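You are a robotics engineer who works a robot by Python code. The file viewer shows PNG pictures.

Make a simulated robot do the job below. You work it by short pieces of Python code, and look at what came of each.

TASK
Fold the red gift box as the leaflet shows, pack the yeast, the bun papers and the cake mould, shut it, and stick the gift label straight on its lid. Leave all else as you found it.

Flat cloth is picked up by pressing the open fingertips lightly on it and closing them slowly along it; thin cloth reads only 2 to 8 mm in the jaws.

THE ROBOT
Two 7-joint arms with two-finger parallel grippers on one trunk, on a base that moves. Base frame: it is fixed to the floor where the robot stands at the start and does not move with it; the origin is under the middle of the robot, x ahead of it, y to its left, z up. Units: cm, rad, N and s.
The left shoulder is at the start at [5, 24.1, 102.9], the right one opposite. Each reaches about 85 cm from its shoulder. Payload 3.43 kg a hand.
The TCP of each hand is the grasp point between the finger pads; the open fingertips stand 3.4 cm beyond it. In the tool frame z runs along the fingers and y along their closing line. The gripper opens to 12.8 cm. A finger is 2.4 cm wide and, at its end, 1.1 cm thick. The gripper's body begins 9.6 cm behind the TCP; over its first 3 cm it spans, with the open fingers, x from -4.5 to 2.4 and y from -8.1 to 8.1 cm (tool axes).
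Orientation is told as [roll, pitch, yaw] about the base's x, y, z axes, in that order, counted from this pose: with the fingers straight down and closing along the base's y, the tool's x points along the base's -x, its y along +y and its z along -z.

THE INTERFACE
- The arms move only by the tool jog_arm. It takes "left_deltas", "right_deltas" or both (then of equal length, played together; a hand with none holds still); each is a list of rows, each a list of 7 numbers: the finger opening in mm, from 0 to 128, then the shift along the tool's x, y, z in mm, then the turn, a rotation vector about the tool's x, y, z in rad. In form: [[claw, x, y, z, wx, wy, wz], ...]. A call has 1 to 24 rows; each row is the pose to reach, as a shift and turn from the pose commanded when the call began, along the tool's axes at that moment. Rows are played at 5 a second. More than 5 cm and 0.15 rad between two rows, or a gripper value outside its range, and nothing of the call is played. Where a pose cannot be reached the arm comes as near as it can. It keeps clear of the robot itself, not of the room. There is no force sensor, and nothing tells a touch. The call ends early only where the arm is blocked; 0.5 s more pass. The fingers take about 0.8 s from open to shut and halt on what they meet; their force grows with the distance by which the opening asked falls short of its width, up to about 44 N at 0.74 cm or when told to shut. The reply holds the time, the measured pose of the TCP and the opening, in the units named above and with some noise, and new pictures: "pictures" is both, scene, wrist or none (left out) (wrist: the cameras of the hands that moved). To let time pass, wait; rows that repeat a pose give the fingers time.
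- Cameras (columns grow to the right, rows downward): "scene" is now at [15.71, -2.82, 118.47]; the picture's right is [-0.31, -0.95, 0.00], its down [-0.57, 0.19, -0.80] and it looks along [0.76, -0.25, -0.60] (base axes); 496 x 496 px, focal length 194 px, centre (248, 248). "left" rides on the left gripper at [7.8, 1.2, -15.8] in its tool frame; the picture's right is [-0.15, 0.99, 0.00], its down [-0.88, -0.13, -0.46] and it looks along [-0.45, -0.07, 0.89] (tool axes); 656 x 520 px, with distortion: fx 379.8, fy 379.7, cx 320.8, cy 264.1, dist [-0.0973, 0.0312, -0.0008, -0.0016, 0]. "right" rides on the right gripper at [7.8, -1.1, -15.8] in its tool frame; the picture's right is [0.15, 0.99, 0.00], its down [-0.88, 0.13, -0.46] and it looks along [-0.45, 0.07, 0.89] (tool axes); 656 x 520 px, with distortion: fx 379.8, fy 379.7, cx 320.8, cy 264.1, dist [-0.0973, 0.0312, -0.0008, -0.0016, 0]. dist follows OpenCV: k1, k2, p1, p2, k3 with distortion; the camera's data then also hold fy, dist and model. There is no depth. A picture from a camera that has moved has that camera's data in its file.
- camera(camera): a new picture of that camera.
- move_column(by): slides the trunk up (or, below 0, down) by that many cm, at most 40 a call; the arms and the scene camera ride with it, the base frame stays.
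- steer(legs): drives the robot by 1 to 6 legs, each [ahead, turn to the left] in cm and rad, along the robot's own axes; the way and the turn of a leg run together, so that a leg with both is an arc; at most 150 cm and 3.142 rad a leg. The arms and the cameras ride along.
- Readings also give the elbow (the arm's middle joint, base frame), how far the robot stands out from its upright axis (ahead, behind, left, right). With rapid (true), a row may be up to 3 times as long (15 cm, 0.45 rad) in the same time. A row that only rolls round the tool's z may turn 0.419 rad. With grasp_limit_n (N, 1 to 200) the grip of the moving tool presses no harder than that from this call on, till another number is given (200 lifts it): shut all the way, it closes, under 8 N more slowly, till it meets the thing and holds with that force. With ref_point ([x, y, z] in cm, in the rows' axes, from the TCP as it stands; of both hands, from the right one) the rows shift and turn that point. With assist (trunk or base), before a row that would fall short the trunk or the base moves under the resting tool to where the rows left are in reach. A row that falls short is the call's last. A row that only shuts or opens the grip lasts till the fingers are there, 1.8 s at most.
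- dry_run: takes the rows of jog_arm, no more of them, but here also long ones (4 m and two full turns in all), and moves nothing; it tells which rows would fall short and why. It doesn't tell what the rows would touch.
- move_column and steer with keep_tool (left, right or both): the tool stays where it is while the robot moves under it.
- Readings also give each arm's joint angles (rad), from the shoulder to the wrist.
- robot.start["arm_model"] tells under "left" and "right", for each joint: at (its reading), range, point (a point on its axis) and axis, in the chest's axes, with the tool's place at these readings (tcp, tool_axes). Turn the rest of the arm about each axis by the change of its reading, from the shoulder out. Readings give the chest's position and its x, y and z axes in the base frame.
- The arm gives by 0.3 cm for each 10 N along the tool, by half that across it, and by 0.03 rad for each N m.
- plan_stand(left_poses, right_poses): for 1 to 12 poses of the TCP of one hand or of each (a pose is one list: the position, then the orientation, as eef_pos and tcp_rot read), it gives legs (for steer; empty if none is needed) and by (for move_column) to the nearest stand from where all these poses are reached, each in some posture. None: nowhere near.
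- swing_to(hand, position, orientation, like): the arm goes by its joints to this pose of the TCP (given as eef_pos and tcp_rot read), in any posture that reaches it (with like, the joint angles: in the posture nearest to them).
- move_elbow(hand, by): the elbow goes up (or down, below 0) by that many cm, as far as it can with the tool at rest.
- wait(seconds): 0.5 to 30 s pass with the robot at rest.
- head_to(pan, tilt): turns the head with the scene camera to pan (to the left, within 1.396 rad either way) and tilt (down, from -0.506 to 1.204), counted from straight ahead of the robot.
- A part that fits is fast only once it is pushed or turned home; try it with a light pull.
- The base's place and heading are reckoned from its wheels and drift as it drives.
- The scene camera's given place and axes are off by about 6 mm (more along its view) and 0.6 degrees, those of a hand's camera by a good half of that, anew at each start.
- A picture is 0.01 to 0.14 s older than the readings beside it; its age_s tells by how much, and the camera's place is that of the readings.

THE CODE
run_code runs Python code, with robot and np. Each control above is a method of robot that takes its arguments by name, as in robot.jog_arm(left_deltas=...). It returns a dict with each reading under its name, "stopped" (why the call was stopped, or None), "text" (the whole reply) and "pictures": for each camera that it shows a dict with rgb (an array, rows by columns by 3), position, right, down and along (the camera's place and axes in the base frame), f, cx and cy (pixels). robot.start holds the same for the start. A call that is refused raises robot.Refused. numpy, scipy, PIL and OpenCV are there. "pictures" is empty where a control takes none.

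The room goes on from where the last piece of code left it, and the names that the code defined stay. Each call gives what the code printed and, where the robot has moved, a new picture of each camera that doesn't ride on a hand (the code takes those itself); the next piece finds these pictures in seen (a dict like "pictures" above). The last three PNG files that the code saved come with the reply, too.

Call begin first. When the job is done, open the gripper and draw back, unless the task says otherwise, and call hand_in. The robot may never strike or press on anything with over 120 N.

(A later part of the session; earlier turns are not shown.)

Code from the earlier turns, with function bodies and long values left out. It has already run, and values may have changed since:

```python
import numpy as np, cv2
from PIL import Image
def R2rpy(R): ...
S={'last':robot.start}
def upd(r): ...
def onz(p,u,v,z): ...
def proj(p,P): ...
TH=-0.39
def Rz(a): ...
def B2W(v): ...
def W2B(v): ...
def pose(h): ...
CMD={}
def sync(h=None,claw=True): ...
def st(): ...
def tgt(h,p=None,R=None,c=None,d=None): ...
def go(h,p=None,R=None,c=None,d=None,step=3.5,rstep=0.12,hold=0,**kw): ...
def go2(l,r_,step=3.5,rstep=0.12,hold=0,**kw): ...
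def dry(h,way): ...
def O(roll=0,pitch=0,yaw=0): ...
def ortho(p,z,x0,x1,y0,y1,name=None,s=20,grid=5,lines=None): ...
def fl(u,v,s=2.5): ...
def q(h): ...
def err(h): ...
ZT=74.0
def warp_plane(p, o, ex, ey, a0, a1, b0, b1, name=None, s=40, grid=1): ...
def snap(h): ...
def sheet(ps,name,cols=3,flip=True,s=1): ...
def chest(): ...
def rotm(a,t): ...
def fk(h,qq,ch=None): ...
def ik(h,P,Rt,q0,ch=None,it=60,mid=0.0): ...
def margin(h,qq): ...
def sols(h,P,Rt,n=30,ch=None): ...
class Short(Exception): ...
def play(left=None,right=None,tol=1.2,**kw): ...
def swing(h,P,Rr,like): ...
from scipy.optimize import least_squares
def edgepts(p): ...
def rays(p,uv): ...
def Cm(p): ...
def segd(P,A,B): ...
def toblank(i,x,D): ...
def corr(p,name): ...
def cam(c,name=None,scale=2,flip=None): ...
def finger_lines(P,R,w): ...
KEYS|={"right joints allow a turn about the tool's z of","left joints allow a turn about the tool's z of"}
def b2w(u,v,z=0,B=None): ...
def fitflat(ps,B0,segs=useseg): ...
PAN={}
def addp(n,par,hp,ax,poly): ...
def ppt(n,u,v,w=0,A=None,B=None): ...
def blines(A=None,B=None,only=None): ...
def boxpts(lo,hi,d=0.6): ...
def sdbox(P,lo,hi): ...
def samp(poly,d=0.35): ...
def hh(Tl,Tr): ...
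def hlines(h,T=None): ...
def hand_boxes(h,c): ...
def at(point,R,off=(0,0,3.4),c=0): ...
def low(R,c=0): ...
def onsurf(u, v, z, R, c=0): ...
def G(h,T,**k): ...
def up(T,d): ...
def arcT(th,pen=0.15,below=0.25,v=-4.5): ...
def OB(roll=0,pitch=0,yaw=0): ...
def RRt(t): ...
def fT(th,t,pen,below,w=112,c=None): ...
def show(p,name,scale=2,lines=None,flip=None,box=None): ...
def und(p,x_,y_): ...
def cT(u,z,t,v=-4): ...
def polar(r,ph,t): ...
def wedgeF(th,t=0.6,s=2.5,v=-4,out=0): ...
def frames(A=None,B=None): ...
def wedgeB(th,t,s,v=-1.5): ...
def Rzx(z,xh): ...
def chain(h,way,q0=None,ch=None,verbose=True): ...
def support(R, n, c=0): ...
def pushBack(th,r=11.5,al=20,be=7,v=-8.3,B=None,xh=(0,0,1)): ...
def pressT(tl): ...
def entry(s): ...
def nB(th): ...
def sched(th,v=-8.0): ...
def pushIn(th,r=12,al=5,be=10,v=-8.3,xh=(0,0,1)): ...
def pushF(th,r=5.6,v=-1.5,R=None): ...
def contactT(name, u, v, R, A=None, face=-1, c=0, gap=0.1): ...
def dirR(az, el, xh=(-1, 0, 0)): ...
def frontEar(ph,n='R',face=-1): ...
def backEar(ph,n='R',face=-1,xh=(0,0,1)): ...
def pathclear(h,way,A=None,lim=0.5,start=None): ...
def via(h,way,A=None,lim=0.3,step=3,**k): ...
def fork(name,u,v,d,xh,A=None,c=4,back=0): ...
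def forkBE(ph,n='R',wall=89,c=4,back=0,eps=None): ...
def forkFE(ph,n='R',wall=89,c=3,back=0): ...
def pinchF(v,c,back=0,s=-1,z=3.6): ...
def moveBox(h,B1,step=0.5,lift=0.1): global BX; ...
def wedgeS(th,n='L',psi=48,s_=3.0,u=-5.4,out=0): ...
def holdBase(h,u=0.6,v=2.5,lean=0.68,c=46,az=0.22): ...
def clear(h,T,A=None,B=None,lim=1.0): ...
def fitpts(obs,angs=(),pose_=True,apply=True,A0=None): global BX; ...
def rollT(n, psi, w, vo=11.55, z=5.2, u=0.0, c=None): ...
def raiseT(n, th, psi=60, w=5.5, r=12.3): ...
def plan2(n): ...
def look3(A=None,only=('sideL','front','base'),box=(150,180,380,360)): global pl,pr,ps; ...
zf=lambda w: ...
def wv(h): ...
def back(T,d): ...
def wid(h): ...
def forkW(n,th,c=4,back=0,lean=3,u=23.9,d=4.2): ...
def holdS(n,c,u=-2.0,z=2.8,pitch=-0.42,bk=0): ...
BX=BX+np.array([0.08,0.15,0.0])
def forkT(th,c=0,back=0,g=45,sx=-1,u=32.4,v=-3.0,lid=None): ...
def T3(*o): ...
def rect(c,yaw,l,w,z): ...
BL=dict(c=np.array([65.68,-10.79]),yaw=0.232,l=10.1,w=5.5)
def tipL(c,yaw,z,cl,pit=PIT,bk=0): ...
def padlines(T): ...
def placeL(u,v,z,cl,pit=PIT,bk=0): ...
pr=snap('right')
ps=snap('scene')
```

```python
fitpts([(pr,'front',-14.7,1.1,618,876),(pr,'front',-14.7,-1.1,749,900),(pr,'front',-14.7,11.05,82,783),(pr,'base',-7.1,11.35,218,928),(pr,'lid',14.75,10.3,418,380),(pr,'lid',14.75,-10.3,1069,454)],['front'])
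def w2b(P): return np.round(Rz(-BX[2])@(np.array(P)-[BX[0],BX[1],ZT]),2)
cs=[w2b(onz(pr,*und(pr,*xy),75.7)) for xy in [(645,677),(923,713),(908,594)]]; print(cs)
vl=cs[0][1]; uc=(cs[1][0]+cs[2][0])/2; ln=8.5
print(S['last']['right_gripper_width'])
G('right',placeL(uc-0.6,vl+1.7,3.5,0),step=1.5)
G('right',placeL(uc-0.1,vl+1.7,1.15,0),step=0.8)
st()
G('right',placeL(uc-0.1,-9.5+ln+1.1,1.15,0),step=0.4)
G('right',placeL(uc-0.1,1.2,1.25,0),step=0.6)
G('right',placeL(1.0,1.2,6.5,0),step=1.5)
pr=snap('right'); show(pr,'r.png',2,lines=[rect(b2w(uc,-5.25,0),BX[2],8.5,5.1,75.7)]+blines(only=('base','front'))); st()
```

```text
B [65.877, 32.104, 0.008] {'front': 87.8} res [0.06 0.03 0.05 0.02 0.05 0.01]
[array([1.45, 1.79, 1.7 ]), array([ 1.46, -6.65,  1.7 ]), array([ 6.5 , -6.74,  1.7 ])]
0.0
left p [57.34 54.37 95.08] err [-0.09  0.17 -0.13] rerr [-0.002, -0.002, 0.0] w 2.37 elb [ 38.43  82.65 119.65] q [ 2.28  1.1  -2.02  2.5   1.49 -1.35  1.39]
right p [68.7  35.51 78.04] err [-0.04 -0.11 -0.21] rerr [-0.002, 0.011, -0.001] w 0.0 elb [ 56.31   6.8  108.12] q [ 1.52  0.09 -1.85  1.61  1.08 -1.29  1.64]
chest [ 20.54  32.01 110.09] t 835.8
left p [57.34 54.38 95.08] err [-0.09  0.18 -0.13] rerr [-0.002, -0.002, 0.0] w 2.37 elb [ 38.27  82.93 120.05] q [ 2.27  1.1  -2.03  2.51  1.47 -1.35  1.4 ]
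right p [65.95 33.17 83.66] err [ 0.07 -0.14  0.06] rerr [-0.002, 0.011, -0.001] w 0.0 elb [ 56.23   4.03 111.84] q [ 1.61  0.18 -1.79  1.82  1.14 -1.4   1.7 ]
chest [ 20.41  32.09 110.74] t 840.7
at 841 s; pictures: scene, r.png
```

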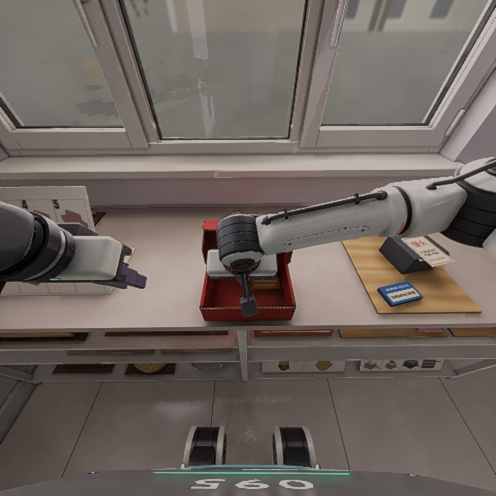

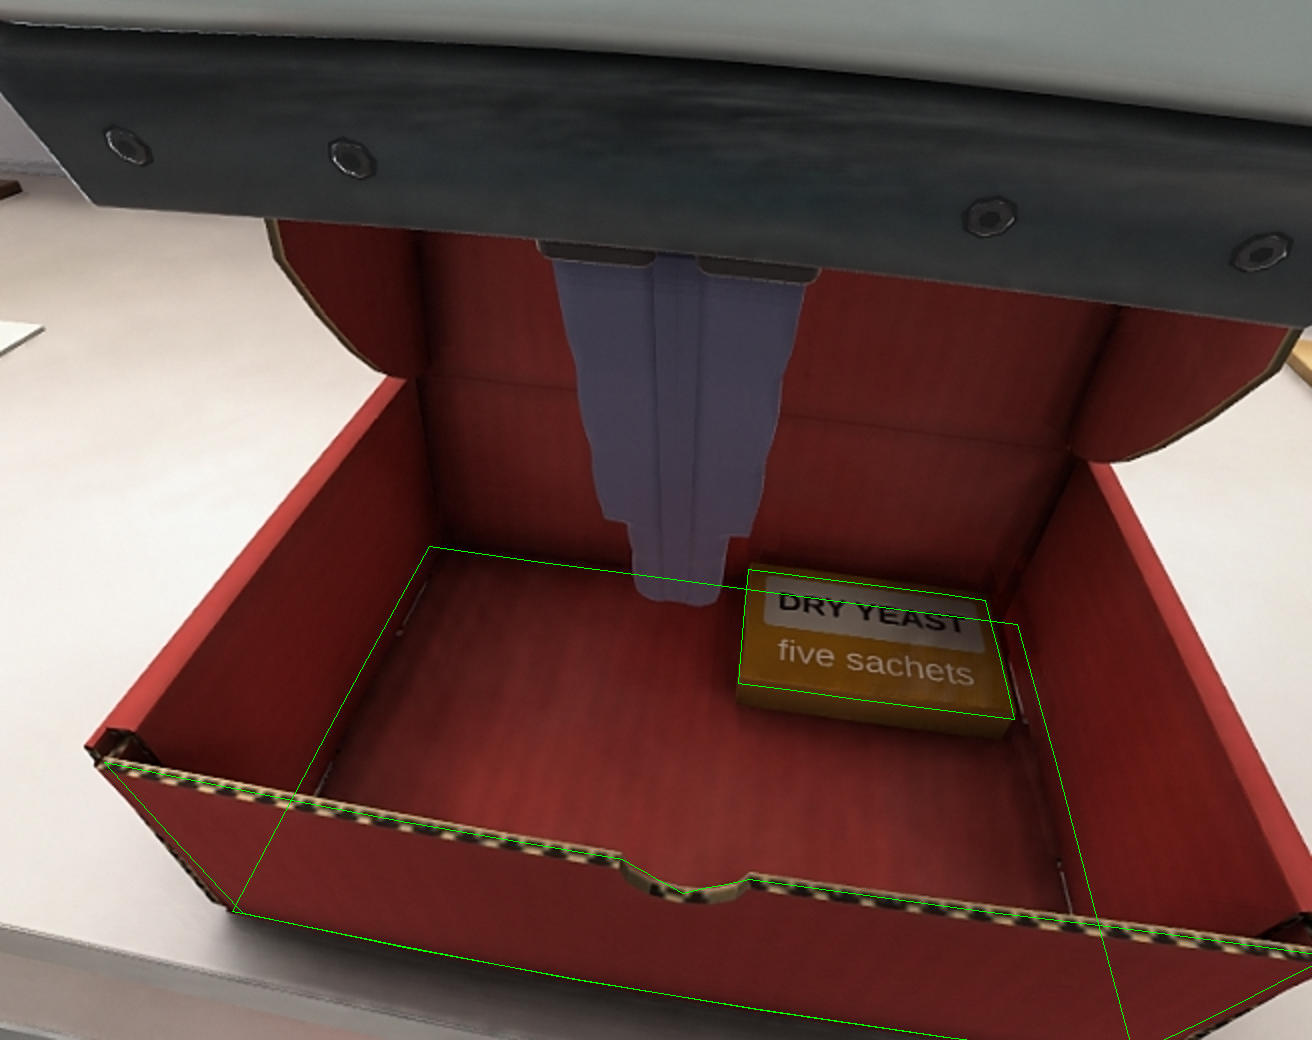

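```python
upd(robot.wait(seconds=0.6)); c_=CMD['right'][2]; sync('right'); print(CMD['right'][2],c_)
def RW(roll): return Rz(BX[2])@rotm(np.array([0,1.,0]),-np.radians(roll))@O(0,0,np.pi/2)
def padT(u,v,z,roll,w,c=None):
    # near pad corner at (u,v,z)
    T=at(b2w(u,v,z),RW(roll),(0,w/2,3.4),w*10); return (T[0],T[1],w*10 if c is None else c)
def itemclear(T,w,l,below,hgt):
    P,R,c=T; X=boxpts(np.array([-l/2,-w/2,3.4+below-hgt]),np.array([l/2,w/2,3.4+below]),0.4)@R.T+P; F=frames(); out={}
    for n in ('front','base','innerL','innerR','wingL','wingR','back'):
        Y=PAN[n]['pts']@F[n][0].T+F[n][1]
        from scipy.spatial import cKDTree
        d=cKDTree(Y).query(X)[0].min()-0.1
        if d<1.2: out[n]=round(float(d),2)
    return out
V=4.5
plan=[(-9,10.5,22),(-5.3,9.6,22),(-4.3,8.2,20),(-3.6,5.5,18),(-3.4,3.0,12),(-4.0,1.5,7),(-4.05,0.65,7)]
for u,z,r in plan:
    T=padT(u,V,z,r,5.5); print(u,z,r,clear('right',T,lim=1.3),itemclear(T,5.5,10.1,0.45,1.5))
for u,z,r,w in [(-4.35,0.65,7,6.1),(-2.5,0.75,14,6.1),(-1.2,0.9,24,6.1),(1.3,0.9,24,4.0)]:
    T=padT(u,V,z,r,w); print(u,z,r,clear('right',T,lim=1.3),ik('right',T[0],T[1],q('right'),mid=0.1)[:2])
```

```text
0.0 0.0
-9 10.5 22 {} {}
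-5.3 9.6 22 {} {}
-4.3 8.2 20 {} {'innerL': 1.1}
-3.6 5.5 18 {'tuck': ('body', 1.27)} {'innerL': 1.1}
-3.4 3.0 12 {'front': ('F+', 1.23), 'wingL': ('body', 1.2)} {'innerL': 1.1}
-4.0 1.5 7 {'base': ('f+', 1.17), 'front': ('F+', 0.91), 'wingL': ('body', 1.2)} {'base': 0.85, 'innerL': 1.1}
-4.05 0.65 7 {'base': ('f+', 0.33), 'front': ('F+', 0.76), 'wingL': ('body', 1.2), 'table': ('f+', 0.52)} {'base': 0.01, 'innerL': 1.1}
-4.35 0.65 7 {'base': ('f+', 0.32), 'front': ('F+', 0.46), 'wingL': ('body', 1.2), 'table': ('f+', 0.51)} (array([ 1.5 ,  0.06, -1.78,  1.52,  1.38, -1.35, -0.08]), np.float64(0.0018690573525513095))
-2.5 0.75 14 {'base': ('f+', 0.29), 'wingL': ('body', 1.2), 'table': ('f+', 0.48)} (array([ 1.52,  0.07, -1.8 ,  1.58,  1.26, -1.33,  0.01]), np.float64(0.0018299859148882972))
-1.2 0.9 24 {'base': ('f+', 0.25), 'front': ('F+', 1.19), 'wingL': ('body', 1.2), 'table': ('f+', 0.44)} (array([ 1.53,  0.06, -1.85,  1.69,  1.07, -1.34,  0.17]), np.float64(0.0016748412062197427))
1.3 0.9 24 {'base': ('f+', 0.26), 'back': ('f-', 1.08), 'wingL': ('body', 1.2), 'table': ('f+', 0.45)} (array([ 1.51,  0.06, -1.84,  1.63,  1.07, -1.32,  0.12]), np.float64(0.001842185073301327))
at 841 s; pictures: scene
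```

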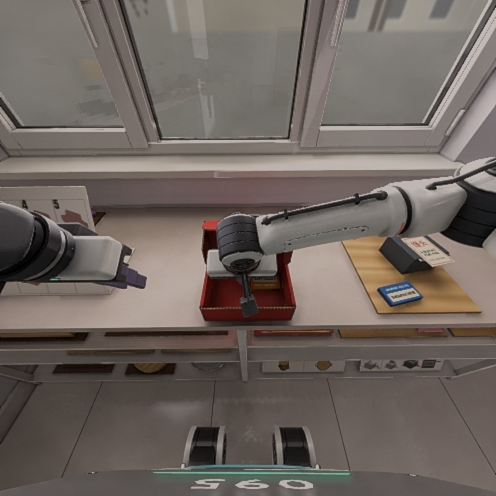

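```python
def tipW(c,yaw,z,cl,bk=0): return at(np.r_[c,z],O(0,0,yaw+np.pi/2),(0,0,3.4+bk),cl)
Tg=tipW(BL['c'],BL['yaw'],75.15,72)
print(clear('right',Tg,lim=2))
way=[placeL(-1.5,0,11,0),placeL(-1.5,-22,12,72),tipW(BL['c']+[-1,3],BL['yaw'],86,72),up(Tg,3.5)]
print(pathclear('right',way,None))
via('right',way)
pr=snap('right')
show(pr,'r.png',2,lines=[rect(BL['c'],BL['yaw'],BL['l'],BL['w'],76.22)]+padlines(Tg)); st()
```

```text
{'table': ('f+', 1.15), 'board': ('f+', 0.4)}
((1.7, 'wingR', 'f+', 1), (9.75, 'body', 'body', 0))
left p [57.34 54.37 95.08] err [-0.09  0.17 -0.13] rerr [-0.002, -0.002, 0.0] w 2.37 elb [ 38.52  82.89 119.79] q [ 2.27  1.1  -2.03  2.51  1.48 -1.35  1.4 ]
right p [ 65.9  -10.71  81.71] err [ 0.22  0.08 -0.34] rerr [0.002, -0.007, 0.0] w 7.25 elb [ 37.83 -20.44 111.75] q [ 1.71  1.2  -1.91  1.63  1.6  -1.35 -1.39]
chest [ 20.52  32.02 110.6 ] t 849.6
at 850 s; pictures: scene, r.png
```

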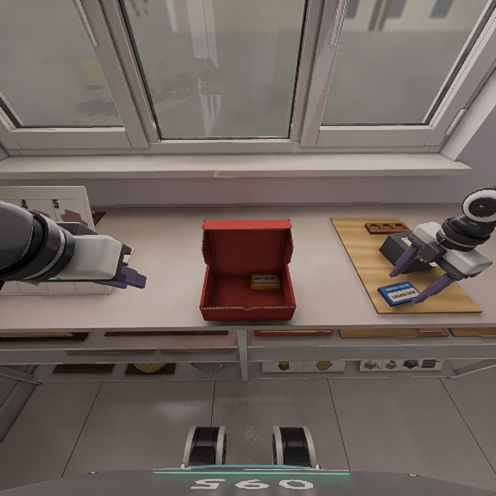

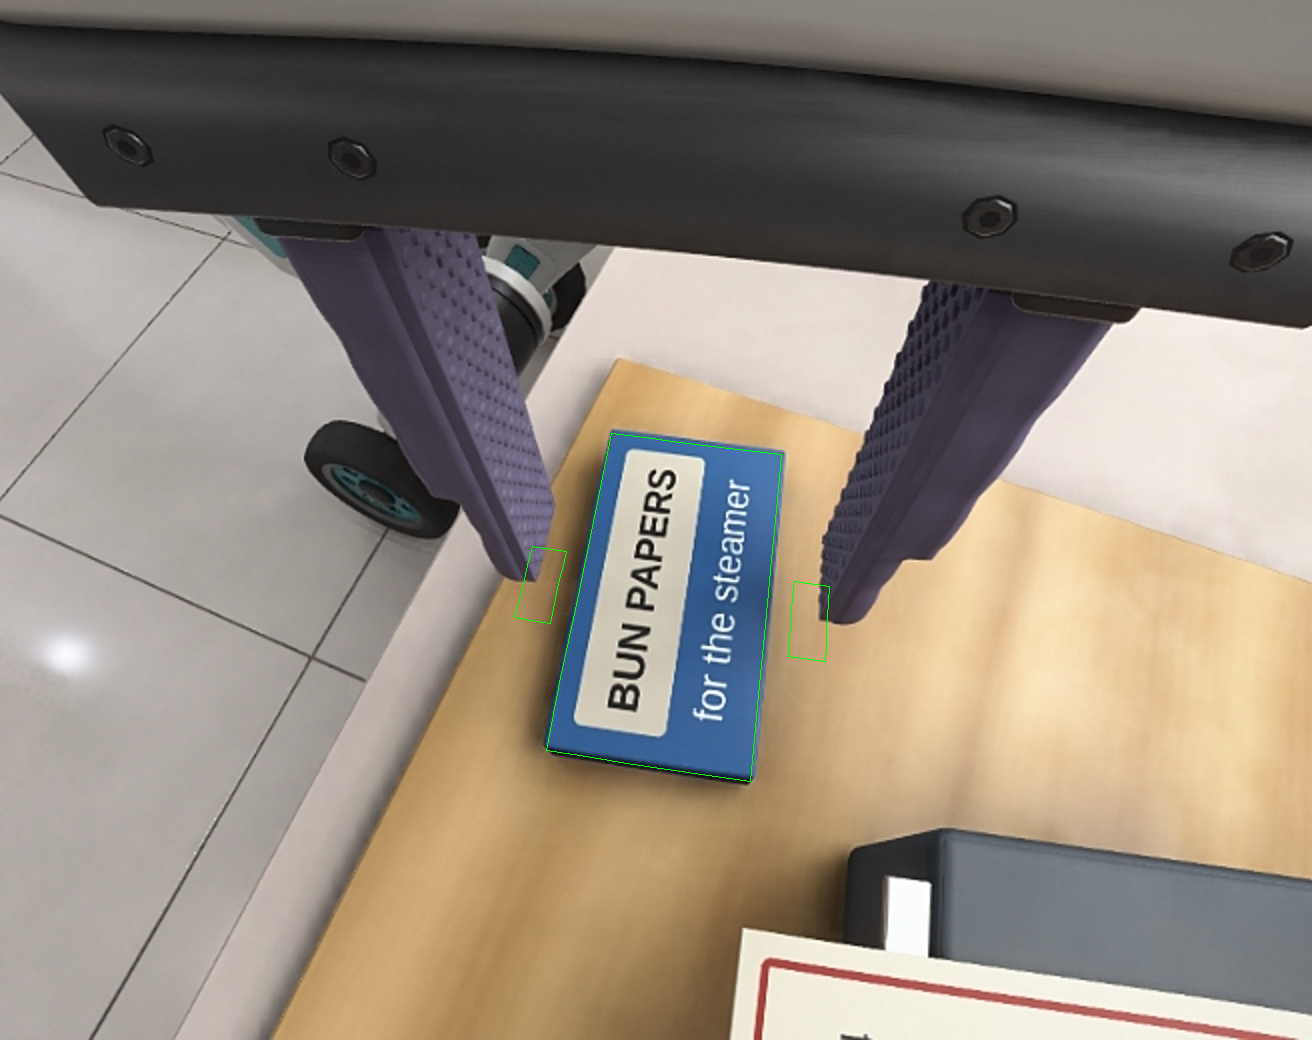

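```python
v5=pr
def Gx(h,T,pre=(0,0,0.6),step=1.0):
    G(h,up(T,pre),step=step); e=err(h); e=np.clip(e,-0.45,0.45)
    G(h,up(T,-e),step=0.5); return np.round(pose(h)[0]-T[0],2)
def grip(h,lim,n=8):
    P,R,c=CMD[h]; play(**{h:[(P,R,0)]*3},grasp_limit_n=lim); w0=99
    for i in range(n):
        w=S['last'][h+'_gripper_width']
        if abs(w-w0)<0.04: break
        w0=w; play(**{h:[(P,R,0)]*2})
    return S['last'][h+'_gripper_width']
print(Gx('right',Tg)); print(grip('right',12)); zpick=pose('right')[0][2]-3.4; print(zpick)
G('right',up(CMD['right'],(-1,0,4)),step=1.0)
pr=snap('right'); show(pr,'r.png',1.2); st()
```

```text
[ 0.13  0.   -0.06]
5.48
75.08999999999997
left p [57.34 54.37 95.08] err [-0.09  0.17 -0.13] rerr [-0.002, -0.002, 0.0] w 2.37 elb [ 38.52  82.89 119.79] q [ 2.27  1.1  -2.03  2.51  1.48 -1.35  1.4 ]
right p [ 64.47 -10.81  82.72] err [-0.17 -0.03  0.02] rerr [0.001, -0.008, -0.004] w 5.48 elb [ 36.56 -20.93 111.62] q [ 1.71  1.25 -1.88  1.69  1.59 -1.38 -1.38]
chest [ 20.52  32.02 110.6 ] t 855.9
at 856 s; pictures: scene, r.png
```

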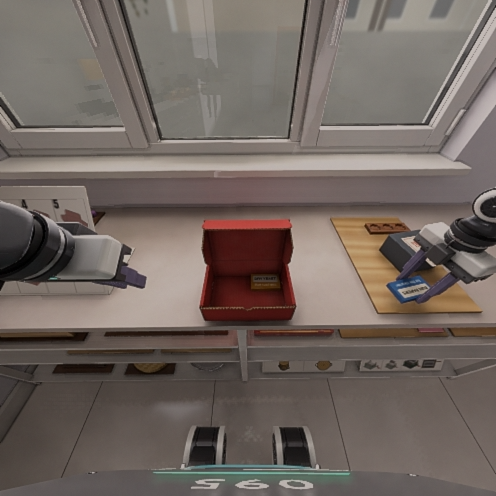

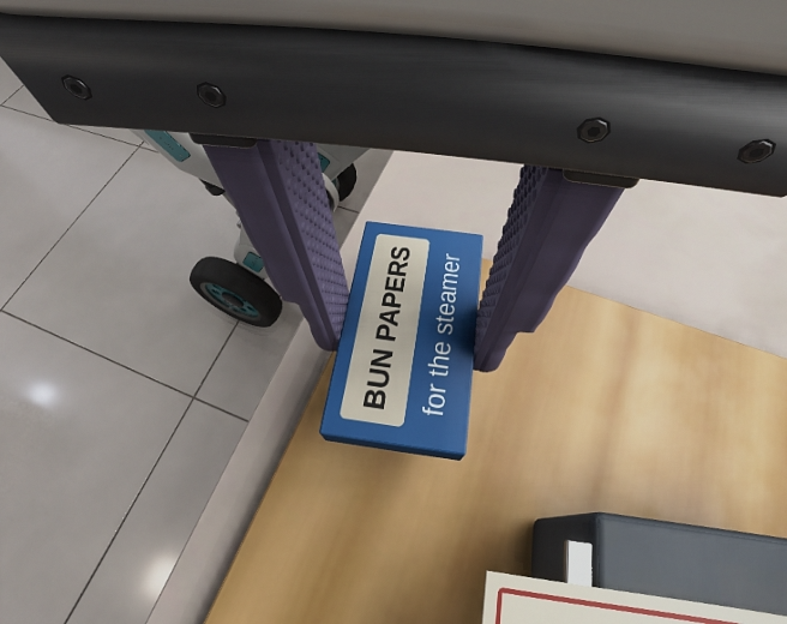

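```python
way=[up(CMD['right'],(-1,2,5)),padT(-6,-24,11,18,5.5,0),padT(-8,-14,11,22,5.5,0),padT(-8,V,11,22,5.5,0)]
def pc(h,way,w):
    c0=CMD[h][2]; CMD[h][2]=w; r=pathclear(h,[(a,b,w) for a,b,_ in way],None); CMD[h][2]=c0; return r
print(pc('right',way,55))
via('right',way,step=2.5)
for u,z,r in plan[1:5]: G('right',padT(u,V,z,r,5.5,0),step=1.0,rstep=0.06)
pr=snap('right'); show(pr,'r.png',1.5,lines=blines(only=('base','front','innerL'))); st()
```

```text
((9, None), (6.68, 'body', 'body', 3))
left p [57.34 54.37 95.08] err [-0.09  0.17 -0.13] rerr [-0.002, -0.002, 0.0] w 2.37 elb [ 38.18  82.92 119.95] q [ 2.27  1.1  -2.03  2.51  1.48 -1.35  1.4 ]
right p [64.39 36.7  80.87] err [-0.03  0.1  -0.03] rerr [-0.001, -0.009, 0.001] w 5.48 elb [ 56.57   7.35 109.99] q [ 1.58  0.07 -1.78  1.61  1.34 -1.35  0.01]
chest [ 20.4   32.05 110.56] t 867.6
at 868 s; pictures: scene, r.png
```

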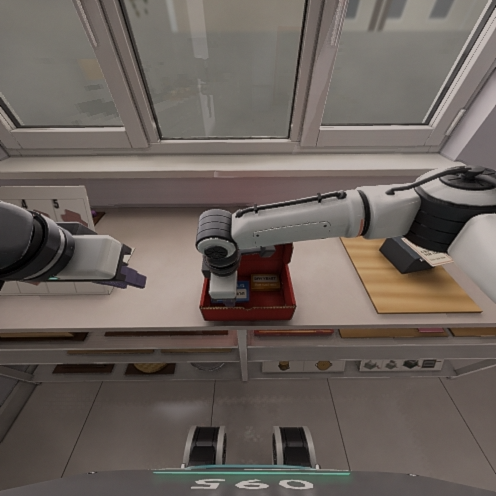

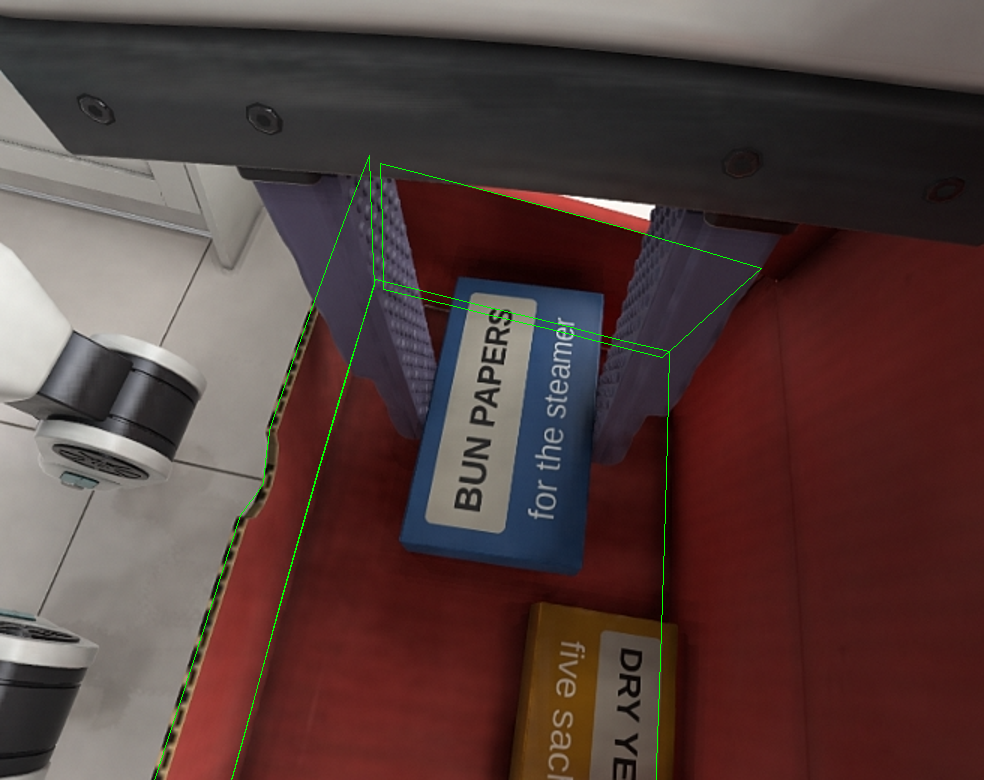

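```python
G('right',padT(-4.0,V,1.5,7,5.5,0),step=0.8,rstep=0.05)
print(Gx('right',padT(-4.05,V,0.6,7,5.5,0),pre=(0,0,0.45)))
P,R,c=CMD['right']; play(right=[(P,R,62)]*4)
off=P-padT(-4.05,V,0.6,7,5.5,0)[0]; print(off)
for u,z,r,w in [(-2.5,0.75,14,6.2),(-1.2,0.95,24,6.2)]:
    G('right',up(padT(u,V,z,r,w),off*[0,1,1]),step=0.4,rstep=0.03)
pr=snap('right'); show(pr,'r.png',1.5,lines=blines(only=('base','front','innerL'))); st()
```

```text
[ 0.16  0.01 -0.02]
[-0.02 -0.08  0.06]
left p [57.34 54.37 95.08] err [-0.09  0.17 -0.13] rerr [-0.002, -0.002, 0.0] w 2.37 elb [ 38.62  82.76 120.29] q [ 2.27  1.1  -2.04  2.51  1.46 -1.35  1.4 ]
right p [66.27 36.78 79.22] err [ 0.18  0.26 -0.16] rerr [-0.001, -0.006, 0.002] w 6.2 elb [ 56.3    8.15 109.9 ] q [ 1.56  0.04 -1.88  1.68  1.09 -1.31  0.18]
chest [ 20.54  32.08 110.82] t 875.4
at 875 s; pictures: scene, r.png
```

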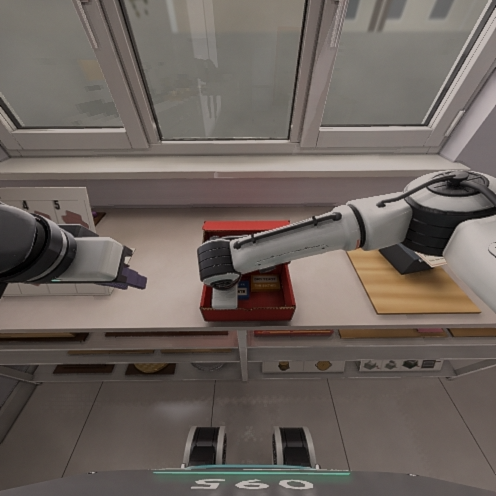

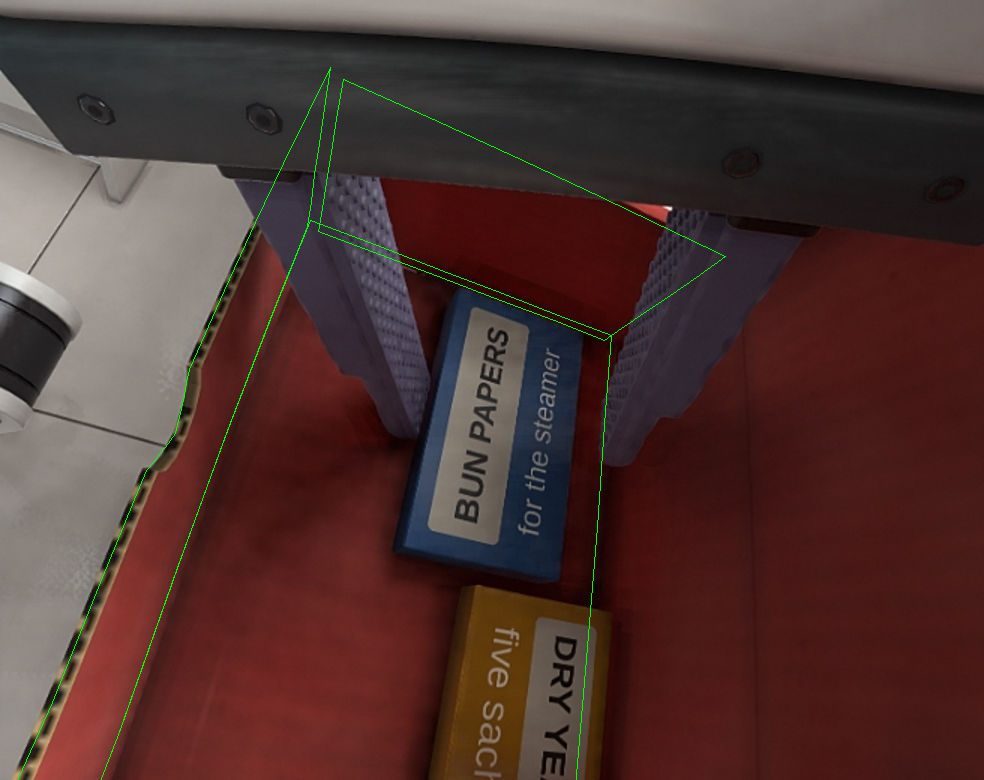

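```python
play(right=[padT(-1.4,V-0.2,1.05,24,w) for w in (5.6,5.0,4.4,4.0,4.0,4.0)],grasp_limit_n=200)
print(S['last']['right_gripper_width'])
G('right',padT(1.2,V-0.2,1.05,24,4.0),step=0.35)
G('right',padT(0.2,V-0.2,1.3,24,4.0),step=0.6)
G('right',padT(-2.5,1,6,24,4.0),step=1.2)
pr=snap('right'); show(pr,'r.png',2,lines=blines(only=('base','front','innerL'))); st()
```

```text
4.05
left p [57.34 54.37 95.08] err [-0.09  0.17 -0.13] rerr [-0.002, -0.002, 0.0] w 2.37 elb [ 38.53  82.72 120.12] q [ 2.27  1.1  -2.04  2.51  1.47 -1.34  1.4 ]
right p [63.78 33.   83.88] err [-0.03 -0.09 -0.04] rerr [0.001, -0.006, 0.0] w 4.05 elb [ 55.88   3.85 113.08] q [ 1.66  0.18 -1.84  1.91  1.15 -1.38  0.23]
chest [ 20.54  31.98 110.83] t 881.7
at 882 s; pictures: scene, r.png
```

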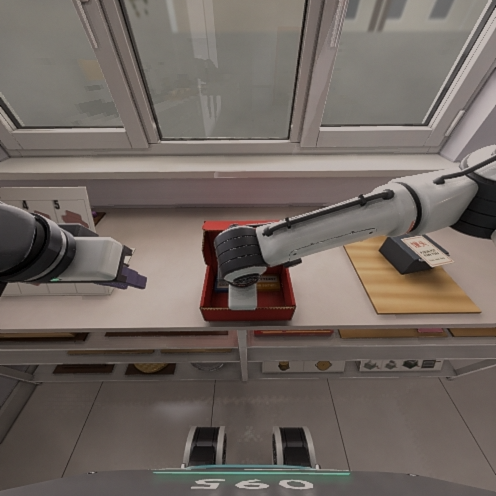

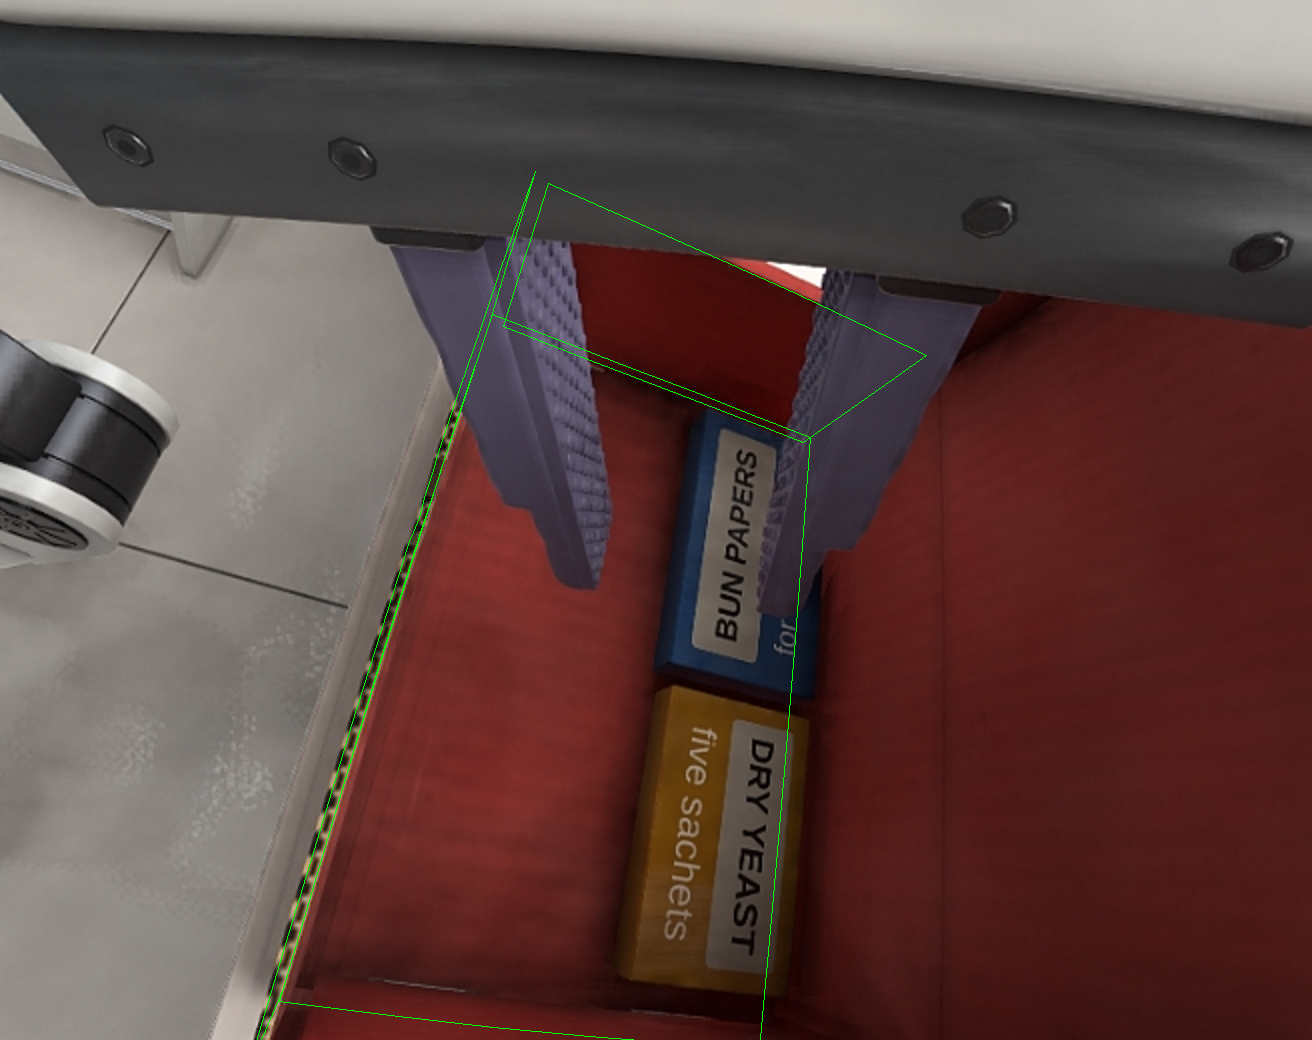

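```python
way=[padT(-4.5,0,10,24,4.0),padT(-7,-8,12,22,4.0),(np.array([62,2,95.]),O(0,-0.3,0.6),60)]
print(pathclear('right',way,None)); via('right',way)
r=S['last']; print(r['stands out'],r['robot x, y, heading'],r['trunk travel left (down, up)'],r['chest axes'])
print(B2W(np.r_[r['robot x, y, heading'][:2],0]))
print(r['text'])
Tm=tipW(np.array([93.3,-21.5]),0,75.4,70)
pp=W2B(Tm[0]).tolist()+R2rpy(Rz(TH)@Tm[1]).tolist()
print(robot.plan_stand(right_poses=[pp])['text'])
```

```text
((9, None), (10.51, 'body', 'wrist', 0))
[45.9, 28.0, 57.4, 60.0] [31.05, 21.73, -0.401] [-28.2, 11.9] [[0.9216, -0.3881, -0.0001], [0.3881, 0.9216, -0.0002], [0.0002, 0.0001, 1.0]]
[20.46 31.9   0.  ]
clock: 885.8
left_eef_pos: [73.72, 28.5, 95.08]
left_tcp_rot: [-0.002, -0.422, -0.389]
left_gripper_width: 2.37
left_joint angles: [2.265, 1.103, -2.044, 2.513, 1.456, -1.34, 1.403]
left_elbow: [67.05, 61.74, 120.13]
right_eef_pos: [58.36, -21.51, 94.7]
right_tcp_rot: [-0.001, -0.299, 0.212]
right_gripper_width: 6.02
right_joint angles: [1.833, 1.319, -1.644, 2.133, 1.658, -1.395, 0.209]
right_elbow: [23.4, -33.04, 113.61]
right joints allow a turn about the tool's z of: [2.793, -3.142]
trunk travel left (down, up): [-28.2, 11.9]
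robot x, y, heading: [31.05, 21.73, -0.401]
stands out: [45.9, 28.0, 57.4, 60.0]
chest position: [31.11, 21.81, 111.02]
chest axes: [[0.9216, -0.3881, -0.0001], [0.3881, 0.9216, -0.0002], [0.0002, 0.0001, 1.0]]
head pan, tilt: [0.0, 0.801]
legs: [[0.0, -1.326], [30.92, 0.0], [0.0, 1.85]]
by: -10.0
at 886 s; pictures: scene
```

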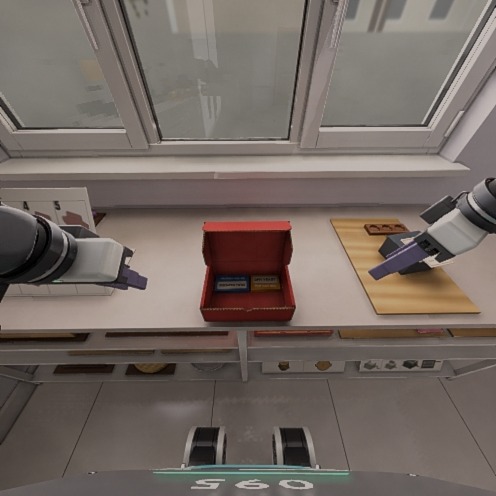

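```python
ims=[]
for pan,tilt in [(-1.39,0.6),(1.39,0.55)]:
    r=robot.head_to(pan=pan,tilt=tilt); upd(r); ims.append(cam('scene'))
upd(robot.head_to(pan=0,tilt=0.8))
Image.fromarray(np.hstack([p['rgb'] for p in ims])).resize((1488,744),Image.BICUBIC).save('s.png')
pR,pL=ims
```

```text
at 892 s; pictures: scene, s.png
```

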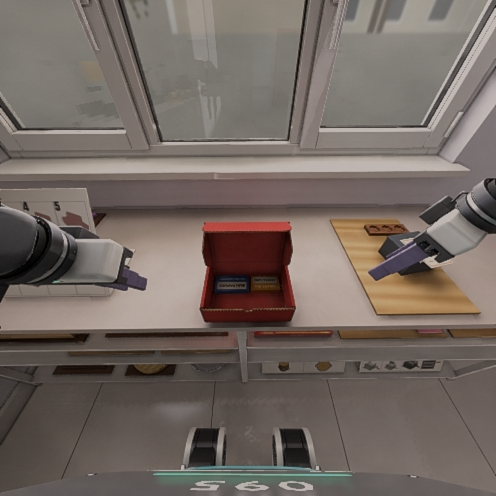

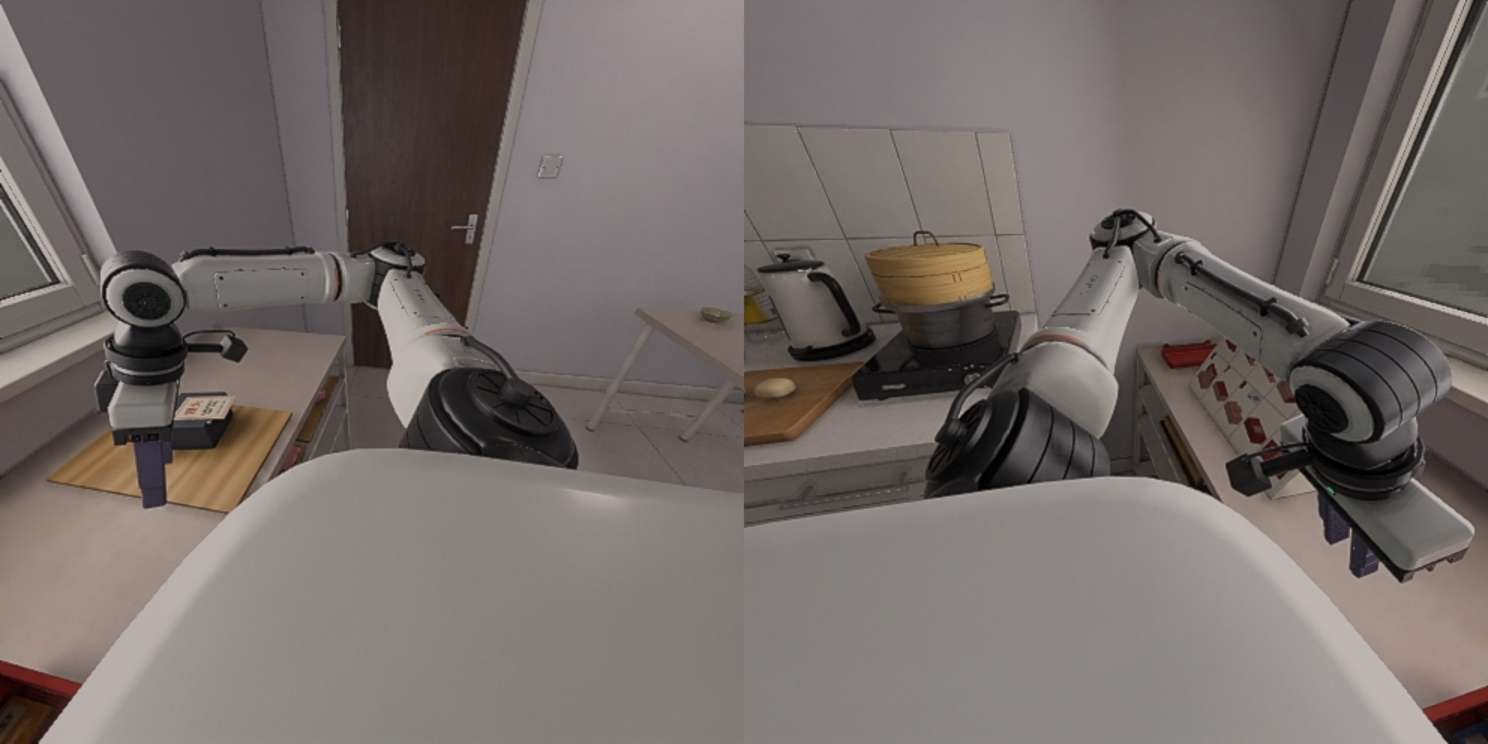

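```python
print(chest())
for x_,y_,hd,z_ in [(27.6,15.4,0.44,111),(27.6,10,0.44,108),(27.6,8,0.35,106),(27.6,2,0.3,106),(27.6,12,0.5,106)]:
    ch=(np.array([x_,y_,z_]),Rz(hd))
    try:
        o=[ik('right',T[0],T[1],q('right'),ch=ch,mid=0.1,it=120) for T in (Tm,up(Tm,12),padT(-4.5,0,0.7,3,5),padT(-6,0,11,22,5))]
        print(x_,y_,hd,z_,[(np.round(a,2).tolist(),round(float(b),2)) for a,b,c in o])
    except Exception as e: print(e); break
```

```text
(array([ 20.48,  31.99, 111.02]), array([[ 1.  ,  0.01,  0.  ],
       [-0.01,  1.  ,  0.  ],
       [ 0.  ,  0.  ,  1.  ]]))
27.6 15.4 0.44 111 [([1.29, 1.28, -1.48, 1.08, 1.59, -1.38, -1.34], 0.0), ([1.64, 1.31, -1.54, 1.12, 1.54, -1.66, -1.33], 0.0), ([1.46, 0.23, -1.74, 1.73, 1.38, -1.42, 0.4], 0.0), ([1.89, 0.04, -1.82, 1.95, 1.5, -1.5, 0.75], 0.0)]
27.6 10 0.44 108 [([1.39, 1.25, -1.5, 1.2, 1.56, -1.45, -1.18], 0.0), ([1.74, 1.25, -1.59, 1.2, 1.57, -1.72, -1.18], 0.0), ([1.52, 0.07, -1.71, 1.53, 1.48, -1.44, 0.34], 0.0), ([1.92, -0.08, -1.77, 1.72, 1.58, -1.53, 0.63], 0.0)]
27.6 8 0.35 106 [([1.47, 1.07, -1.54, 1.14, 1.55, -1.5, -1.15], 0.0), ([1.8, 1.04, -1.65, 1.1, 1.62, -1.72, -1.16], 0.0), ([1.55, -0.11, -1.68, 1.34, 1.52, -1.47, 0.23], 0.0), ([1.93, -0.22, -1.72, 1.54, 1.6, -1.55, 0.5], 0.0)]
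27.6 2 0.3 106 [([1.49, 0.88, -1.56, 1.11, 1.55, -1.51, -1.04], 0.0), ([1.78, 0.86, -1.66, 1.07, 1.66, -1.7, -1.06], 0.0), ([1.48, -0.38, -1.6, 0.9, 1.44, -1.53, 0.03], 1.53), ([1.84, -0.38, -1.65, 1.17, 1.5, -1.61, 0.33], 4.13)]
27.6 12 0.5 106 [([1.41, 1.39, -1.49, 1.24, 1.57, -1.49, -1.23], 0.0), ([1.79, 1.37, -1.56, 1.2, 1.53, -1.8, -1.24], 0.0), ([1.59, 0.2, -1.72, 1.69, 1.52, -1.44, 0.41], 0.0), ([2.0, 0.03, -1.78, 1.85, 1.64, -1.53, 0.69], 0.0)]
at 892 s; pictures: none, as the robot has not moved
```

```python
ps=snap('scene')
for xy in [(312,429),(274,429),(187,429)]:
    print([np.round(onz(ps,*xy,z),1).tolist() for z in (10,20,30,40)])
for xy in [(305,1036-600),(385,1040-600)]: pass
# wheels seen from the right hand camera
for xy in [(305,455),(400,538)]: print('wheel',[np.round(onz(v5,*und(v5,*xy),z),1).tolist() for z in (0,8,15)])
G('left',up(CMD['left'],(-3,2,13)))
st()
```

```text
[[38.9, 4.5, 10.0], [38.7, 6.9, 20.0], [38.5, 9.2, 30.0], [38.3, 11.6, 40.0]]
[[39.0, 20.9, 10.0], [38.8, 21.9, 20.0], [38.6, 22.8, 30.0], [38.4, 23.8, 40.0]]
[[39.2, 58.6, 10.0], [39.0, 56.2, 20.0], [38.8, 53.9, 30.0], [38.6, 51.6, 40.0]]
wheel [[-4.1, 15.5, 0.0], [1.9, 12.8, 8.0], [7.1, 10.3, 15.0]]
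wheel [[16.8, 9.0, 0.0], [21.1, 6.7, 8.0], [24.8, 4.8, 15.0]]
left p [ 54.26  56.46 108.02] err [-0.17  0.26 -0.19] rerr [-0.002, -0.004, 0.0] w 2.37 elb [ 34.28  84.16 122.73] q [ 2.55  1.17 -1.79  2.38  1.93 -1.62  1.2 ]
right p [62.15  2.31 94.68] err [ 0.15  0.31 -0.32] rerr [-0.007, 0.0, 0.002] w 6.02 elb [ 34.44 -22.02 113.56] q [ 1.83  1.32 -1.65  2.13  1.65 -1.39  0.21]
chest [ 20.52  31.96 111.16] t 894.4
at 894 s; pictures: scene
```

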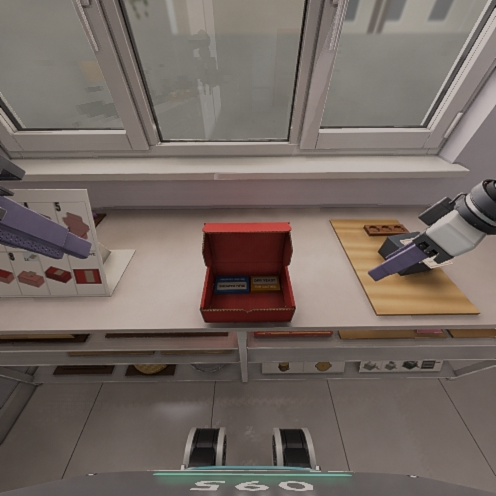

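```python
r=upd(robot.steer(legs=[[0,-1.2],[17.5,0]])); print(r['stopped'],[l for l in r['text'].split('\n') if l.split(':')[0] not in KEYS])
print(chest())
r=upd(robot.steer(legs=[[0,1.67]])); print(r['stopped'],[l for l in r['text'].split('\n') if l.split(':')[0] not in KEYS])
upd(robot.wait(seconds=0.8)); sync(); st(); print(chest())
upd(robot.head_to(pan=-0.46,tilt=0.8))
ps=snap('scene'); show(ps,'s.png',3,box=(40,140,460,360),lines=blines(only=('base','front','lid','tuck'))+[np.array([[56.95,-60,74],[56.95,70,74]])])
pr=snap('right'); show(pr,'r.png',1.5)
```

```text
None []
(array([ 28.13,  15.94, 111.18]), array([[ 0.43,  0.91,  0.  ],
       [-0.91,  0.43, -0.  ],
       [-0.  ,  0.  ,  1.  ]]))
None []
left p [ 48.55  52.5  108.06] err [0. 0. 0.] rerr [0.0, 0.0, 0.0] w 2.37 elb [ 19.14  68.7  122.47] q [ 2.54  1.17 -1.79  2.38  1.93 -1.62  1.2 ]
right p [78.33  6.45 94.61] err [0. 0. 0.] rerr [0.0, 0.0, 0.0] w 6.02 elb [ 63.29 -26.9  113.44] q [ 1.83  1.32 -1.64  2.14  1.65 -1.39  0.22]
chest [ 28.12  15.96 111.18] t 904.1
(array([ 28.12,  15.96, 111.18]), array([[ 0.91, -0.41,  0.  ],
       [ 0.41,  0.91,  0.  ],
       [ 0.  ,  0.  ,  1.  ]]))
at 907 s; pictures: scene, s.png, r.png
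```

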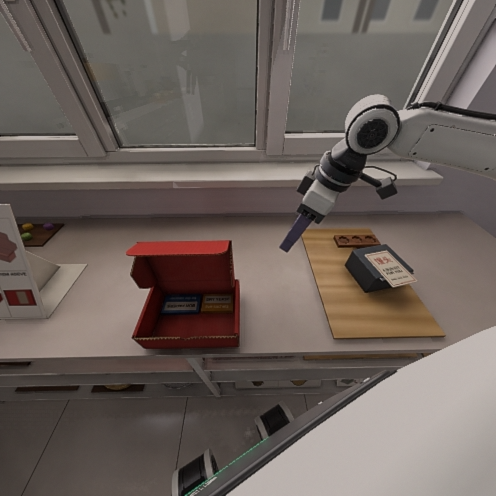

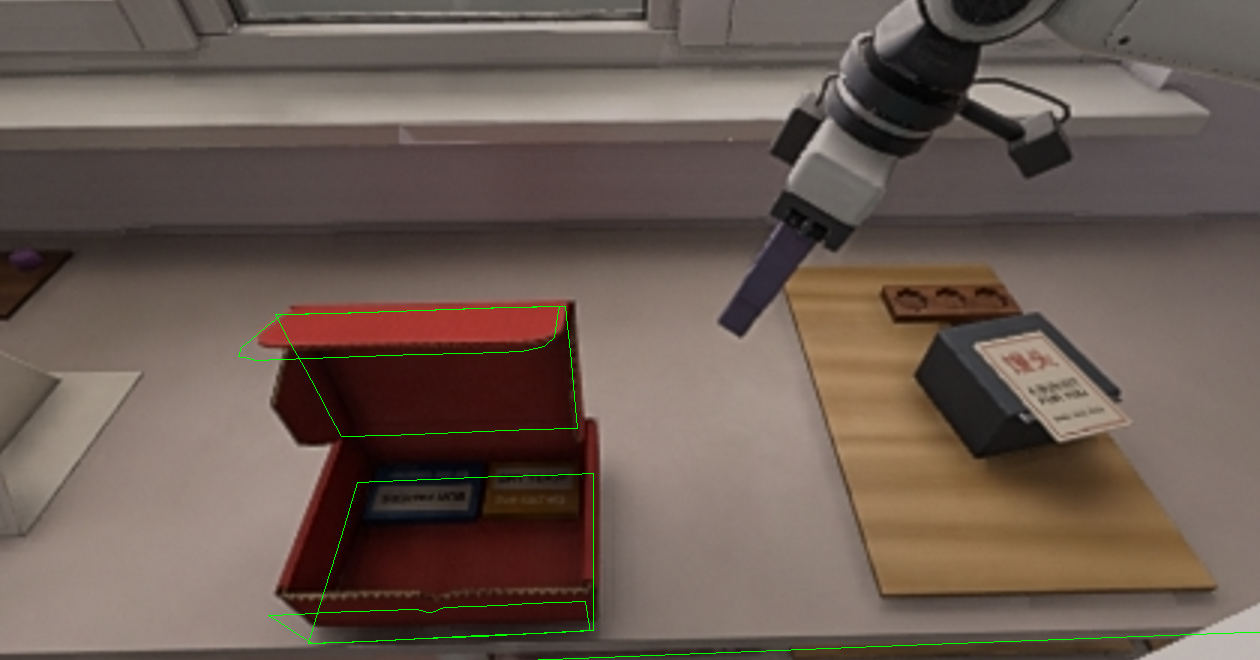

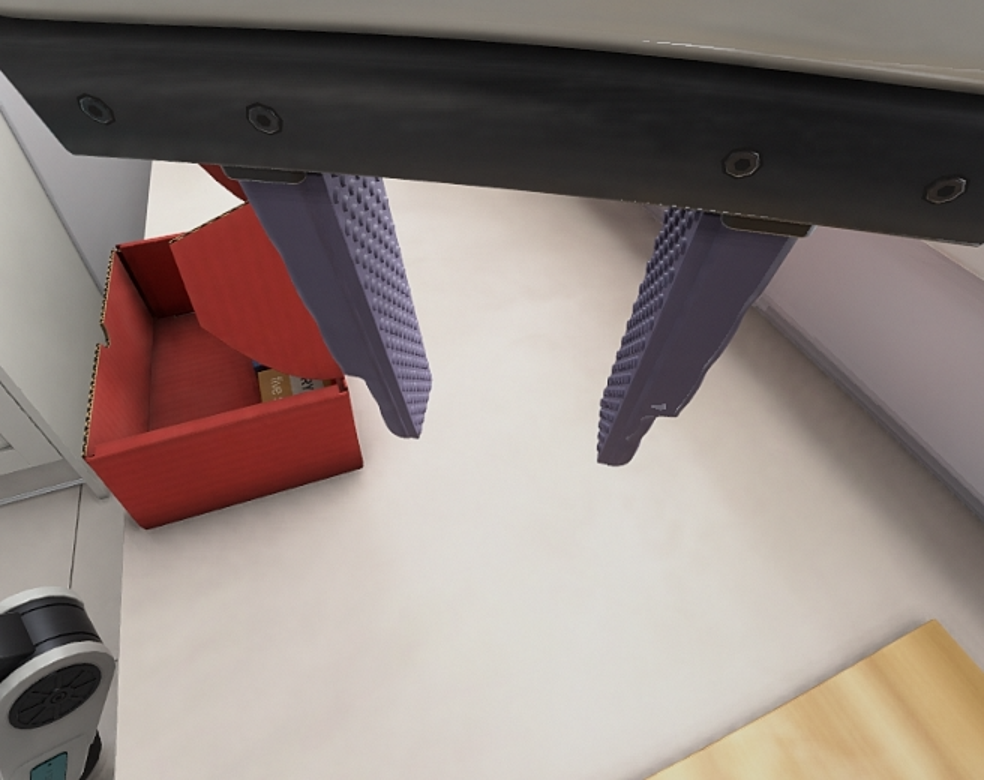

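```python
WO=np.zeros(3)
def B2W(v): return Rz(-TH)@np.array(v,float)+WO
def W2B(v): return Rz(TH)@(np.array(v,float)-WO)
def pw(p):
    q_=dict(p); q_['position']=B2W(p['position'])
    for k in ('right','down','along'): q_[k]=Rz(-TH)@np.array(p[k],float)
    return q_
def reloc(obs,pics=()):
    # obs: (pic, known W point, px, py)
    global TH,WO
    uv=[und(o[0],o[2],o[3]) for o in obs]
    def res(x):
        out=[]
        for o,t in zip(obs,uv):
            P=Rz(-x[2])@(np.array(o[1],float)-[x[0],x[1],0])
            out.append((proj(o[0],P)[0]-t)*np.linalg.norm(P-o[0]['position'])/o[0]['f'])
        return np.concatenate(out)
    o=least_squares(res,np.zeros(3)); x=o.x; Q=Rz(x[2]); t=np.array([x[0],x[1],0])
    print('reloc',np.round(x,3),'res',np.linalg.norm(o.fun.reshape(-1,2),axis=1))
    TH=TH-x[2]; WO=Q@WO+t
    for k in CMD: CMD[k]=[Q@CMD[k][0]+t,Q@CMD[k][1],CMD[k][2]]
    seen_=[]
    for p in list(pics)+[o[0] for o in obs]:
        if any(p is s for s in seen_): continue
        seen_.append(p); p['position']=Q@p['position']+t
        for k in ('right','down','along'): p[k]=Q@p[k]
def bp(n,u,v): R,t=frames()[n]; return R@np.array([u,v,0.])+t
reloc([(pr,bp('front',-14.7,-11.05),88,456),(pr,bp('front',-14.7,11.05),117,248),(pr,b2w(-7.1,-11.45,0),146,528),(pr,b2w(7.1,-11.45,0),362,467),
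 (ps,(60.34,-2.65,74.65),881,592),(ps,(60.63,-30.84,74.6),1216,586),(ps,(69.68,-18.4,82.52),1057,441),(ps,(71.3,-25.83,82.5),1129,423),(ps,bp('front',-14.7,11.05),279,593),(ps,bp('front',-14.7,-11.05),595,592)])
print(TH,WO); st()
way=[(np.array([86,-10,95.]),O(0,0,1.4),100),up(tipW(np.array([92.5,-21.5]),0,75.4,100),11)]
print(pathclear('right',way,None)); via('right',way)
m1=snap('right'); show(m1,'r.png',2,lines=[rect((93.3,-21.5),0,15,5,76.7)]); st()
```

```text
reloc [-0.56 -0.95  0.02] res [0.19 0.32 0.25 0.16 0.23 0.51 0.13 0.52 0.26 0.59]
-0.4118273764434447 [-0.56 -0.95  0.  ]
left p [ 46.83  52.6  108.06] err [0. 0. 0.] rerr [-0.0, 0.0, 0.0] w 2.37 elb [ 16.86  68.2  122.54] q [ 2.54  1.17 -1.79  2.38  1.93 -1.62  1.2 ]
right p [77.61  7.22 94.61] err [-0.    0.01  0.  ] rerr [0.0, -0.0, 0.0] w 6.02 elb [ 63.3  -26.46 113.44] q [ 1.83  1.32 -1.64  2.14  1.65 -1.39  0.22]
chest [ 27.21  15.62 111.18] t 906.6
((9, None), (44.43, 'body', 'body', 0))
left p [ 46.83  52.6  108.06] err [0. 0. 0.] rerr [0.0, -0.0, 0.001] w 2.37 elb [ 16.85  68.17 122.88] q [ 2.53  1.17 -1.8   2.39  1.91 -1.61  1.21]
right p [ 92.4  -21.53  89.76] err [-0.1  -0.03 -0.04] rerr [-0.0, 0.0, 0.0] w 9.98 elb [ 62.99 -27.25 112.21] q [ 1.64  1.35 -1.6   1.16  1.57 -1.6  -1.32]
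chest [ 27.21  15.56 111.78] t 910.7
at 911 s; pictures: scene, r.png
```

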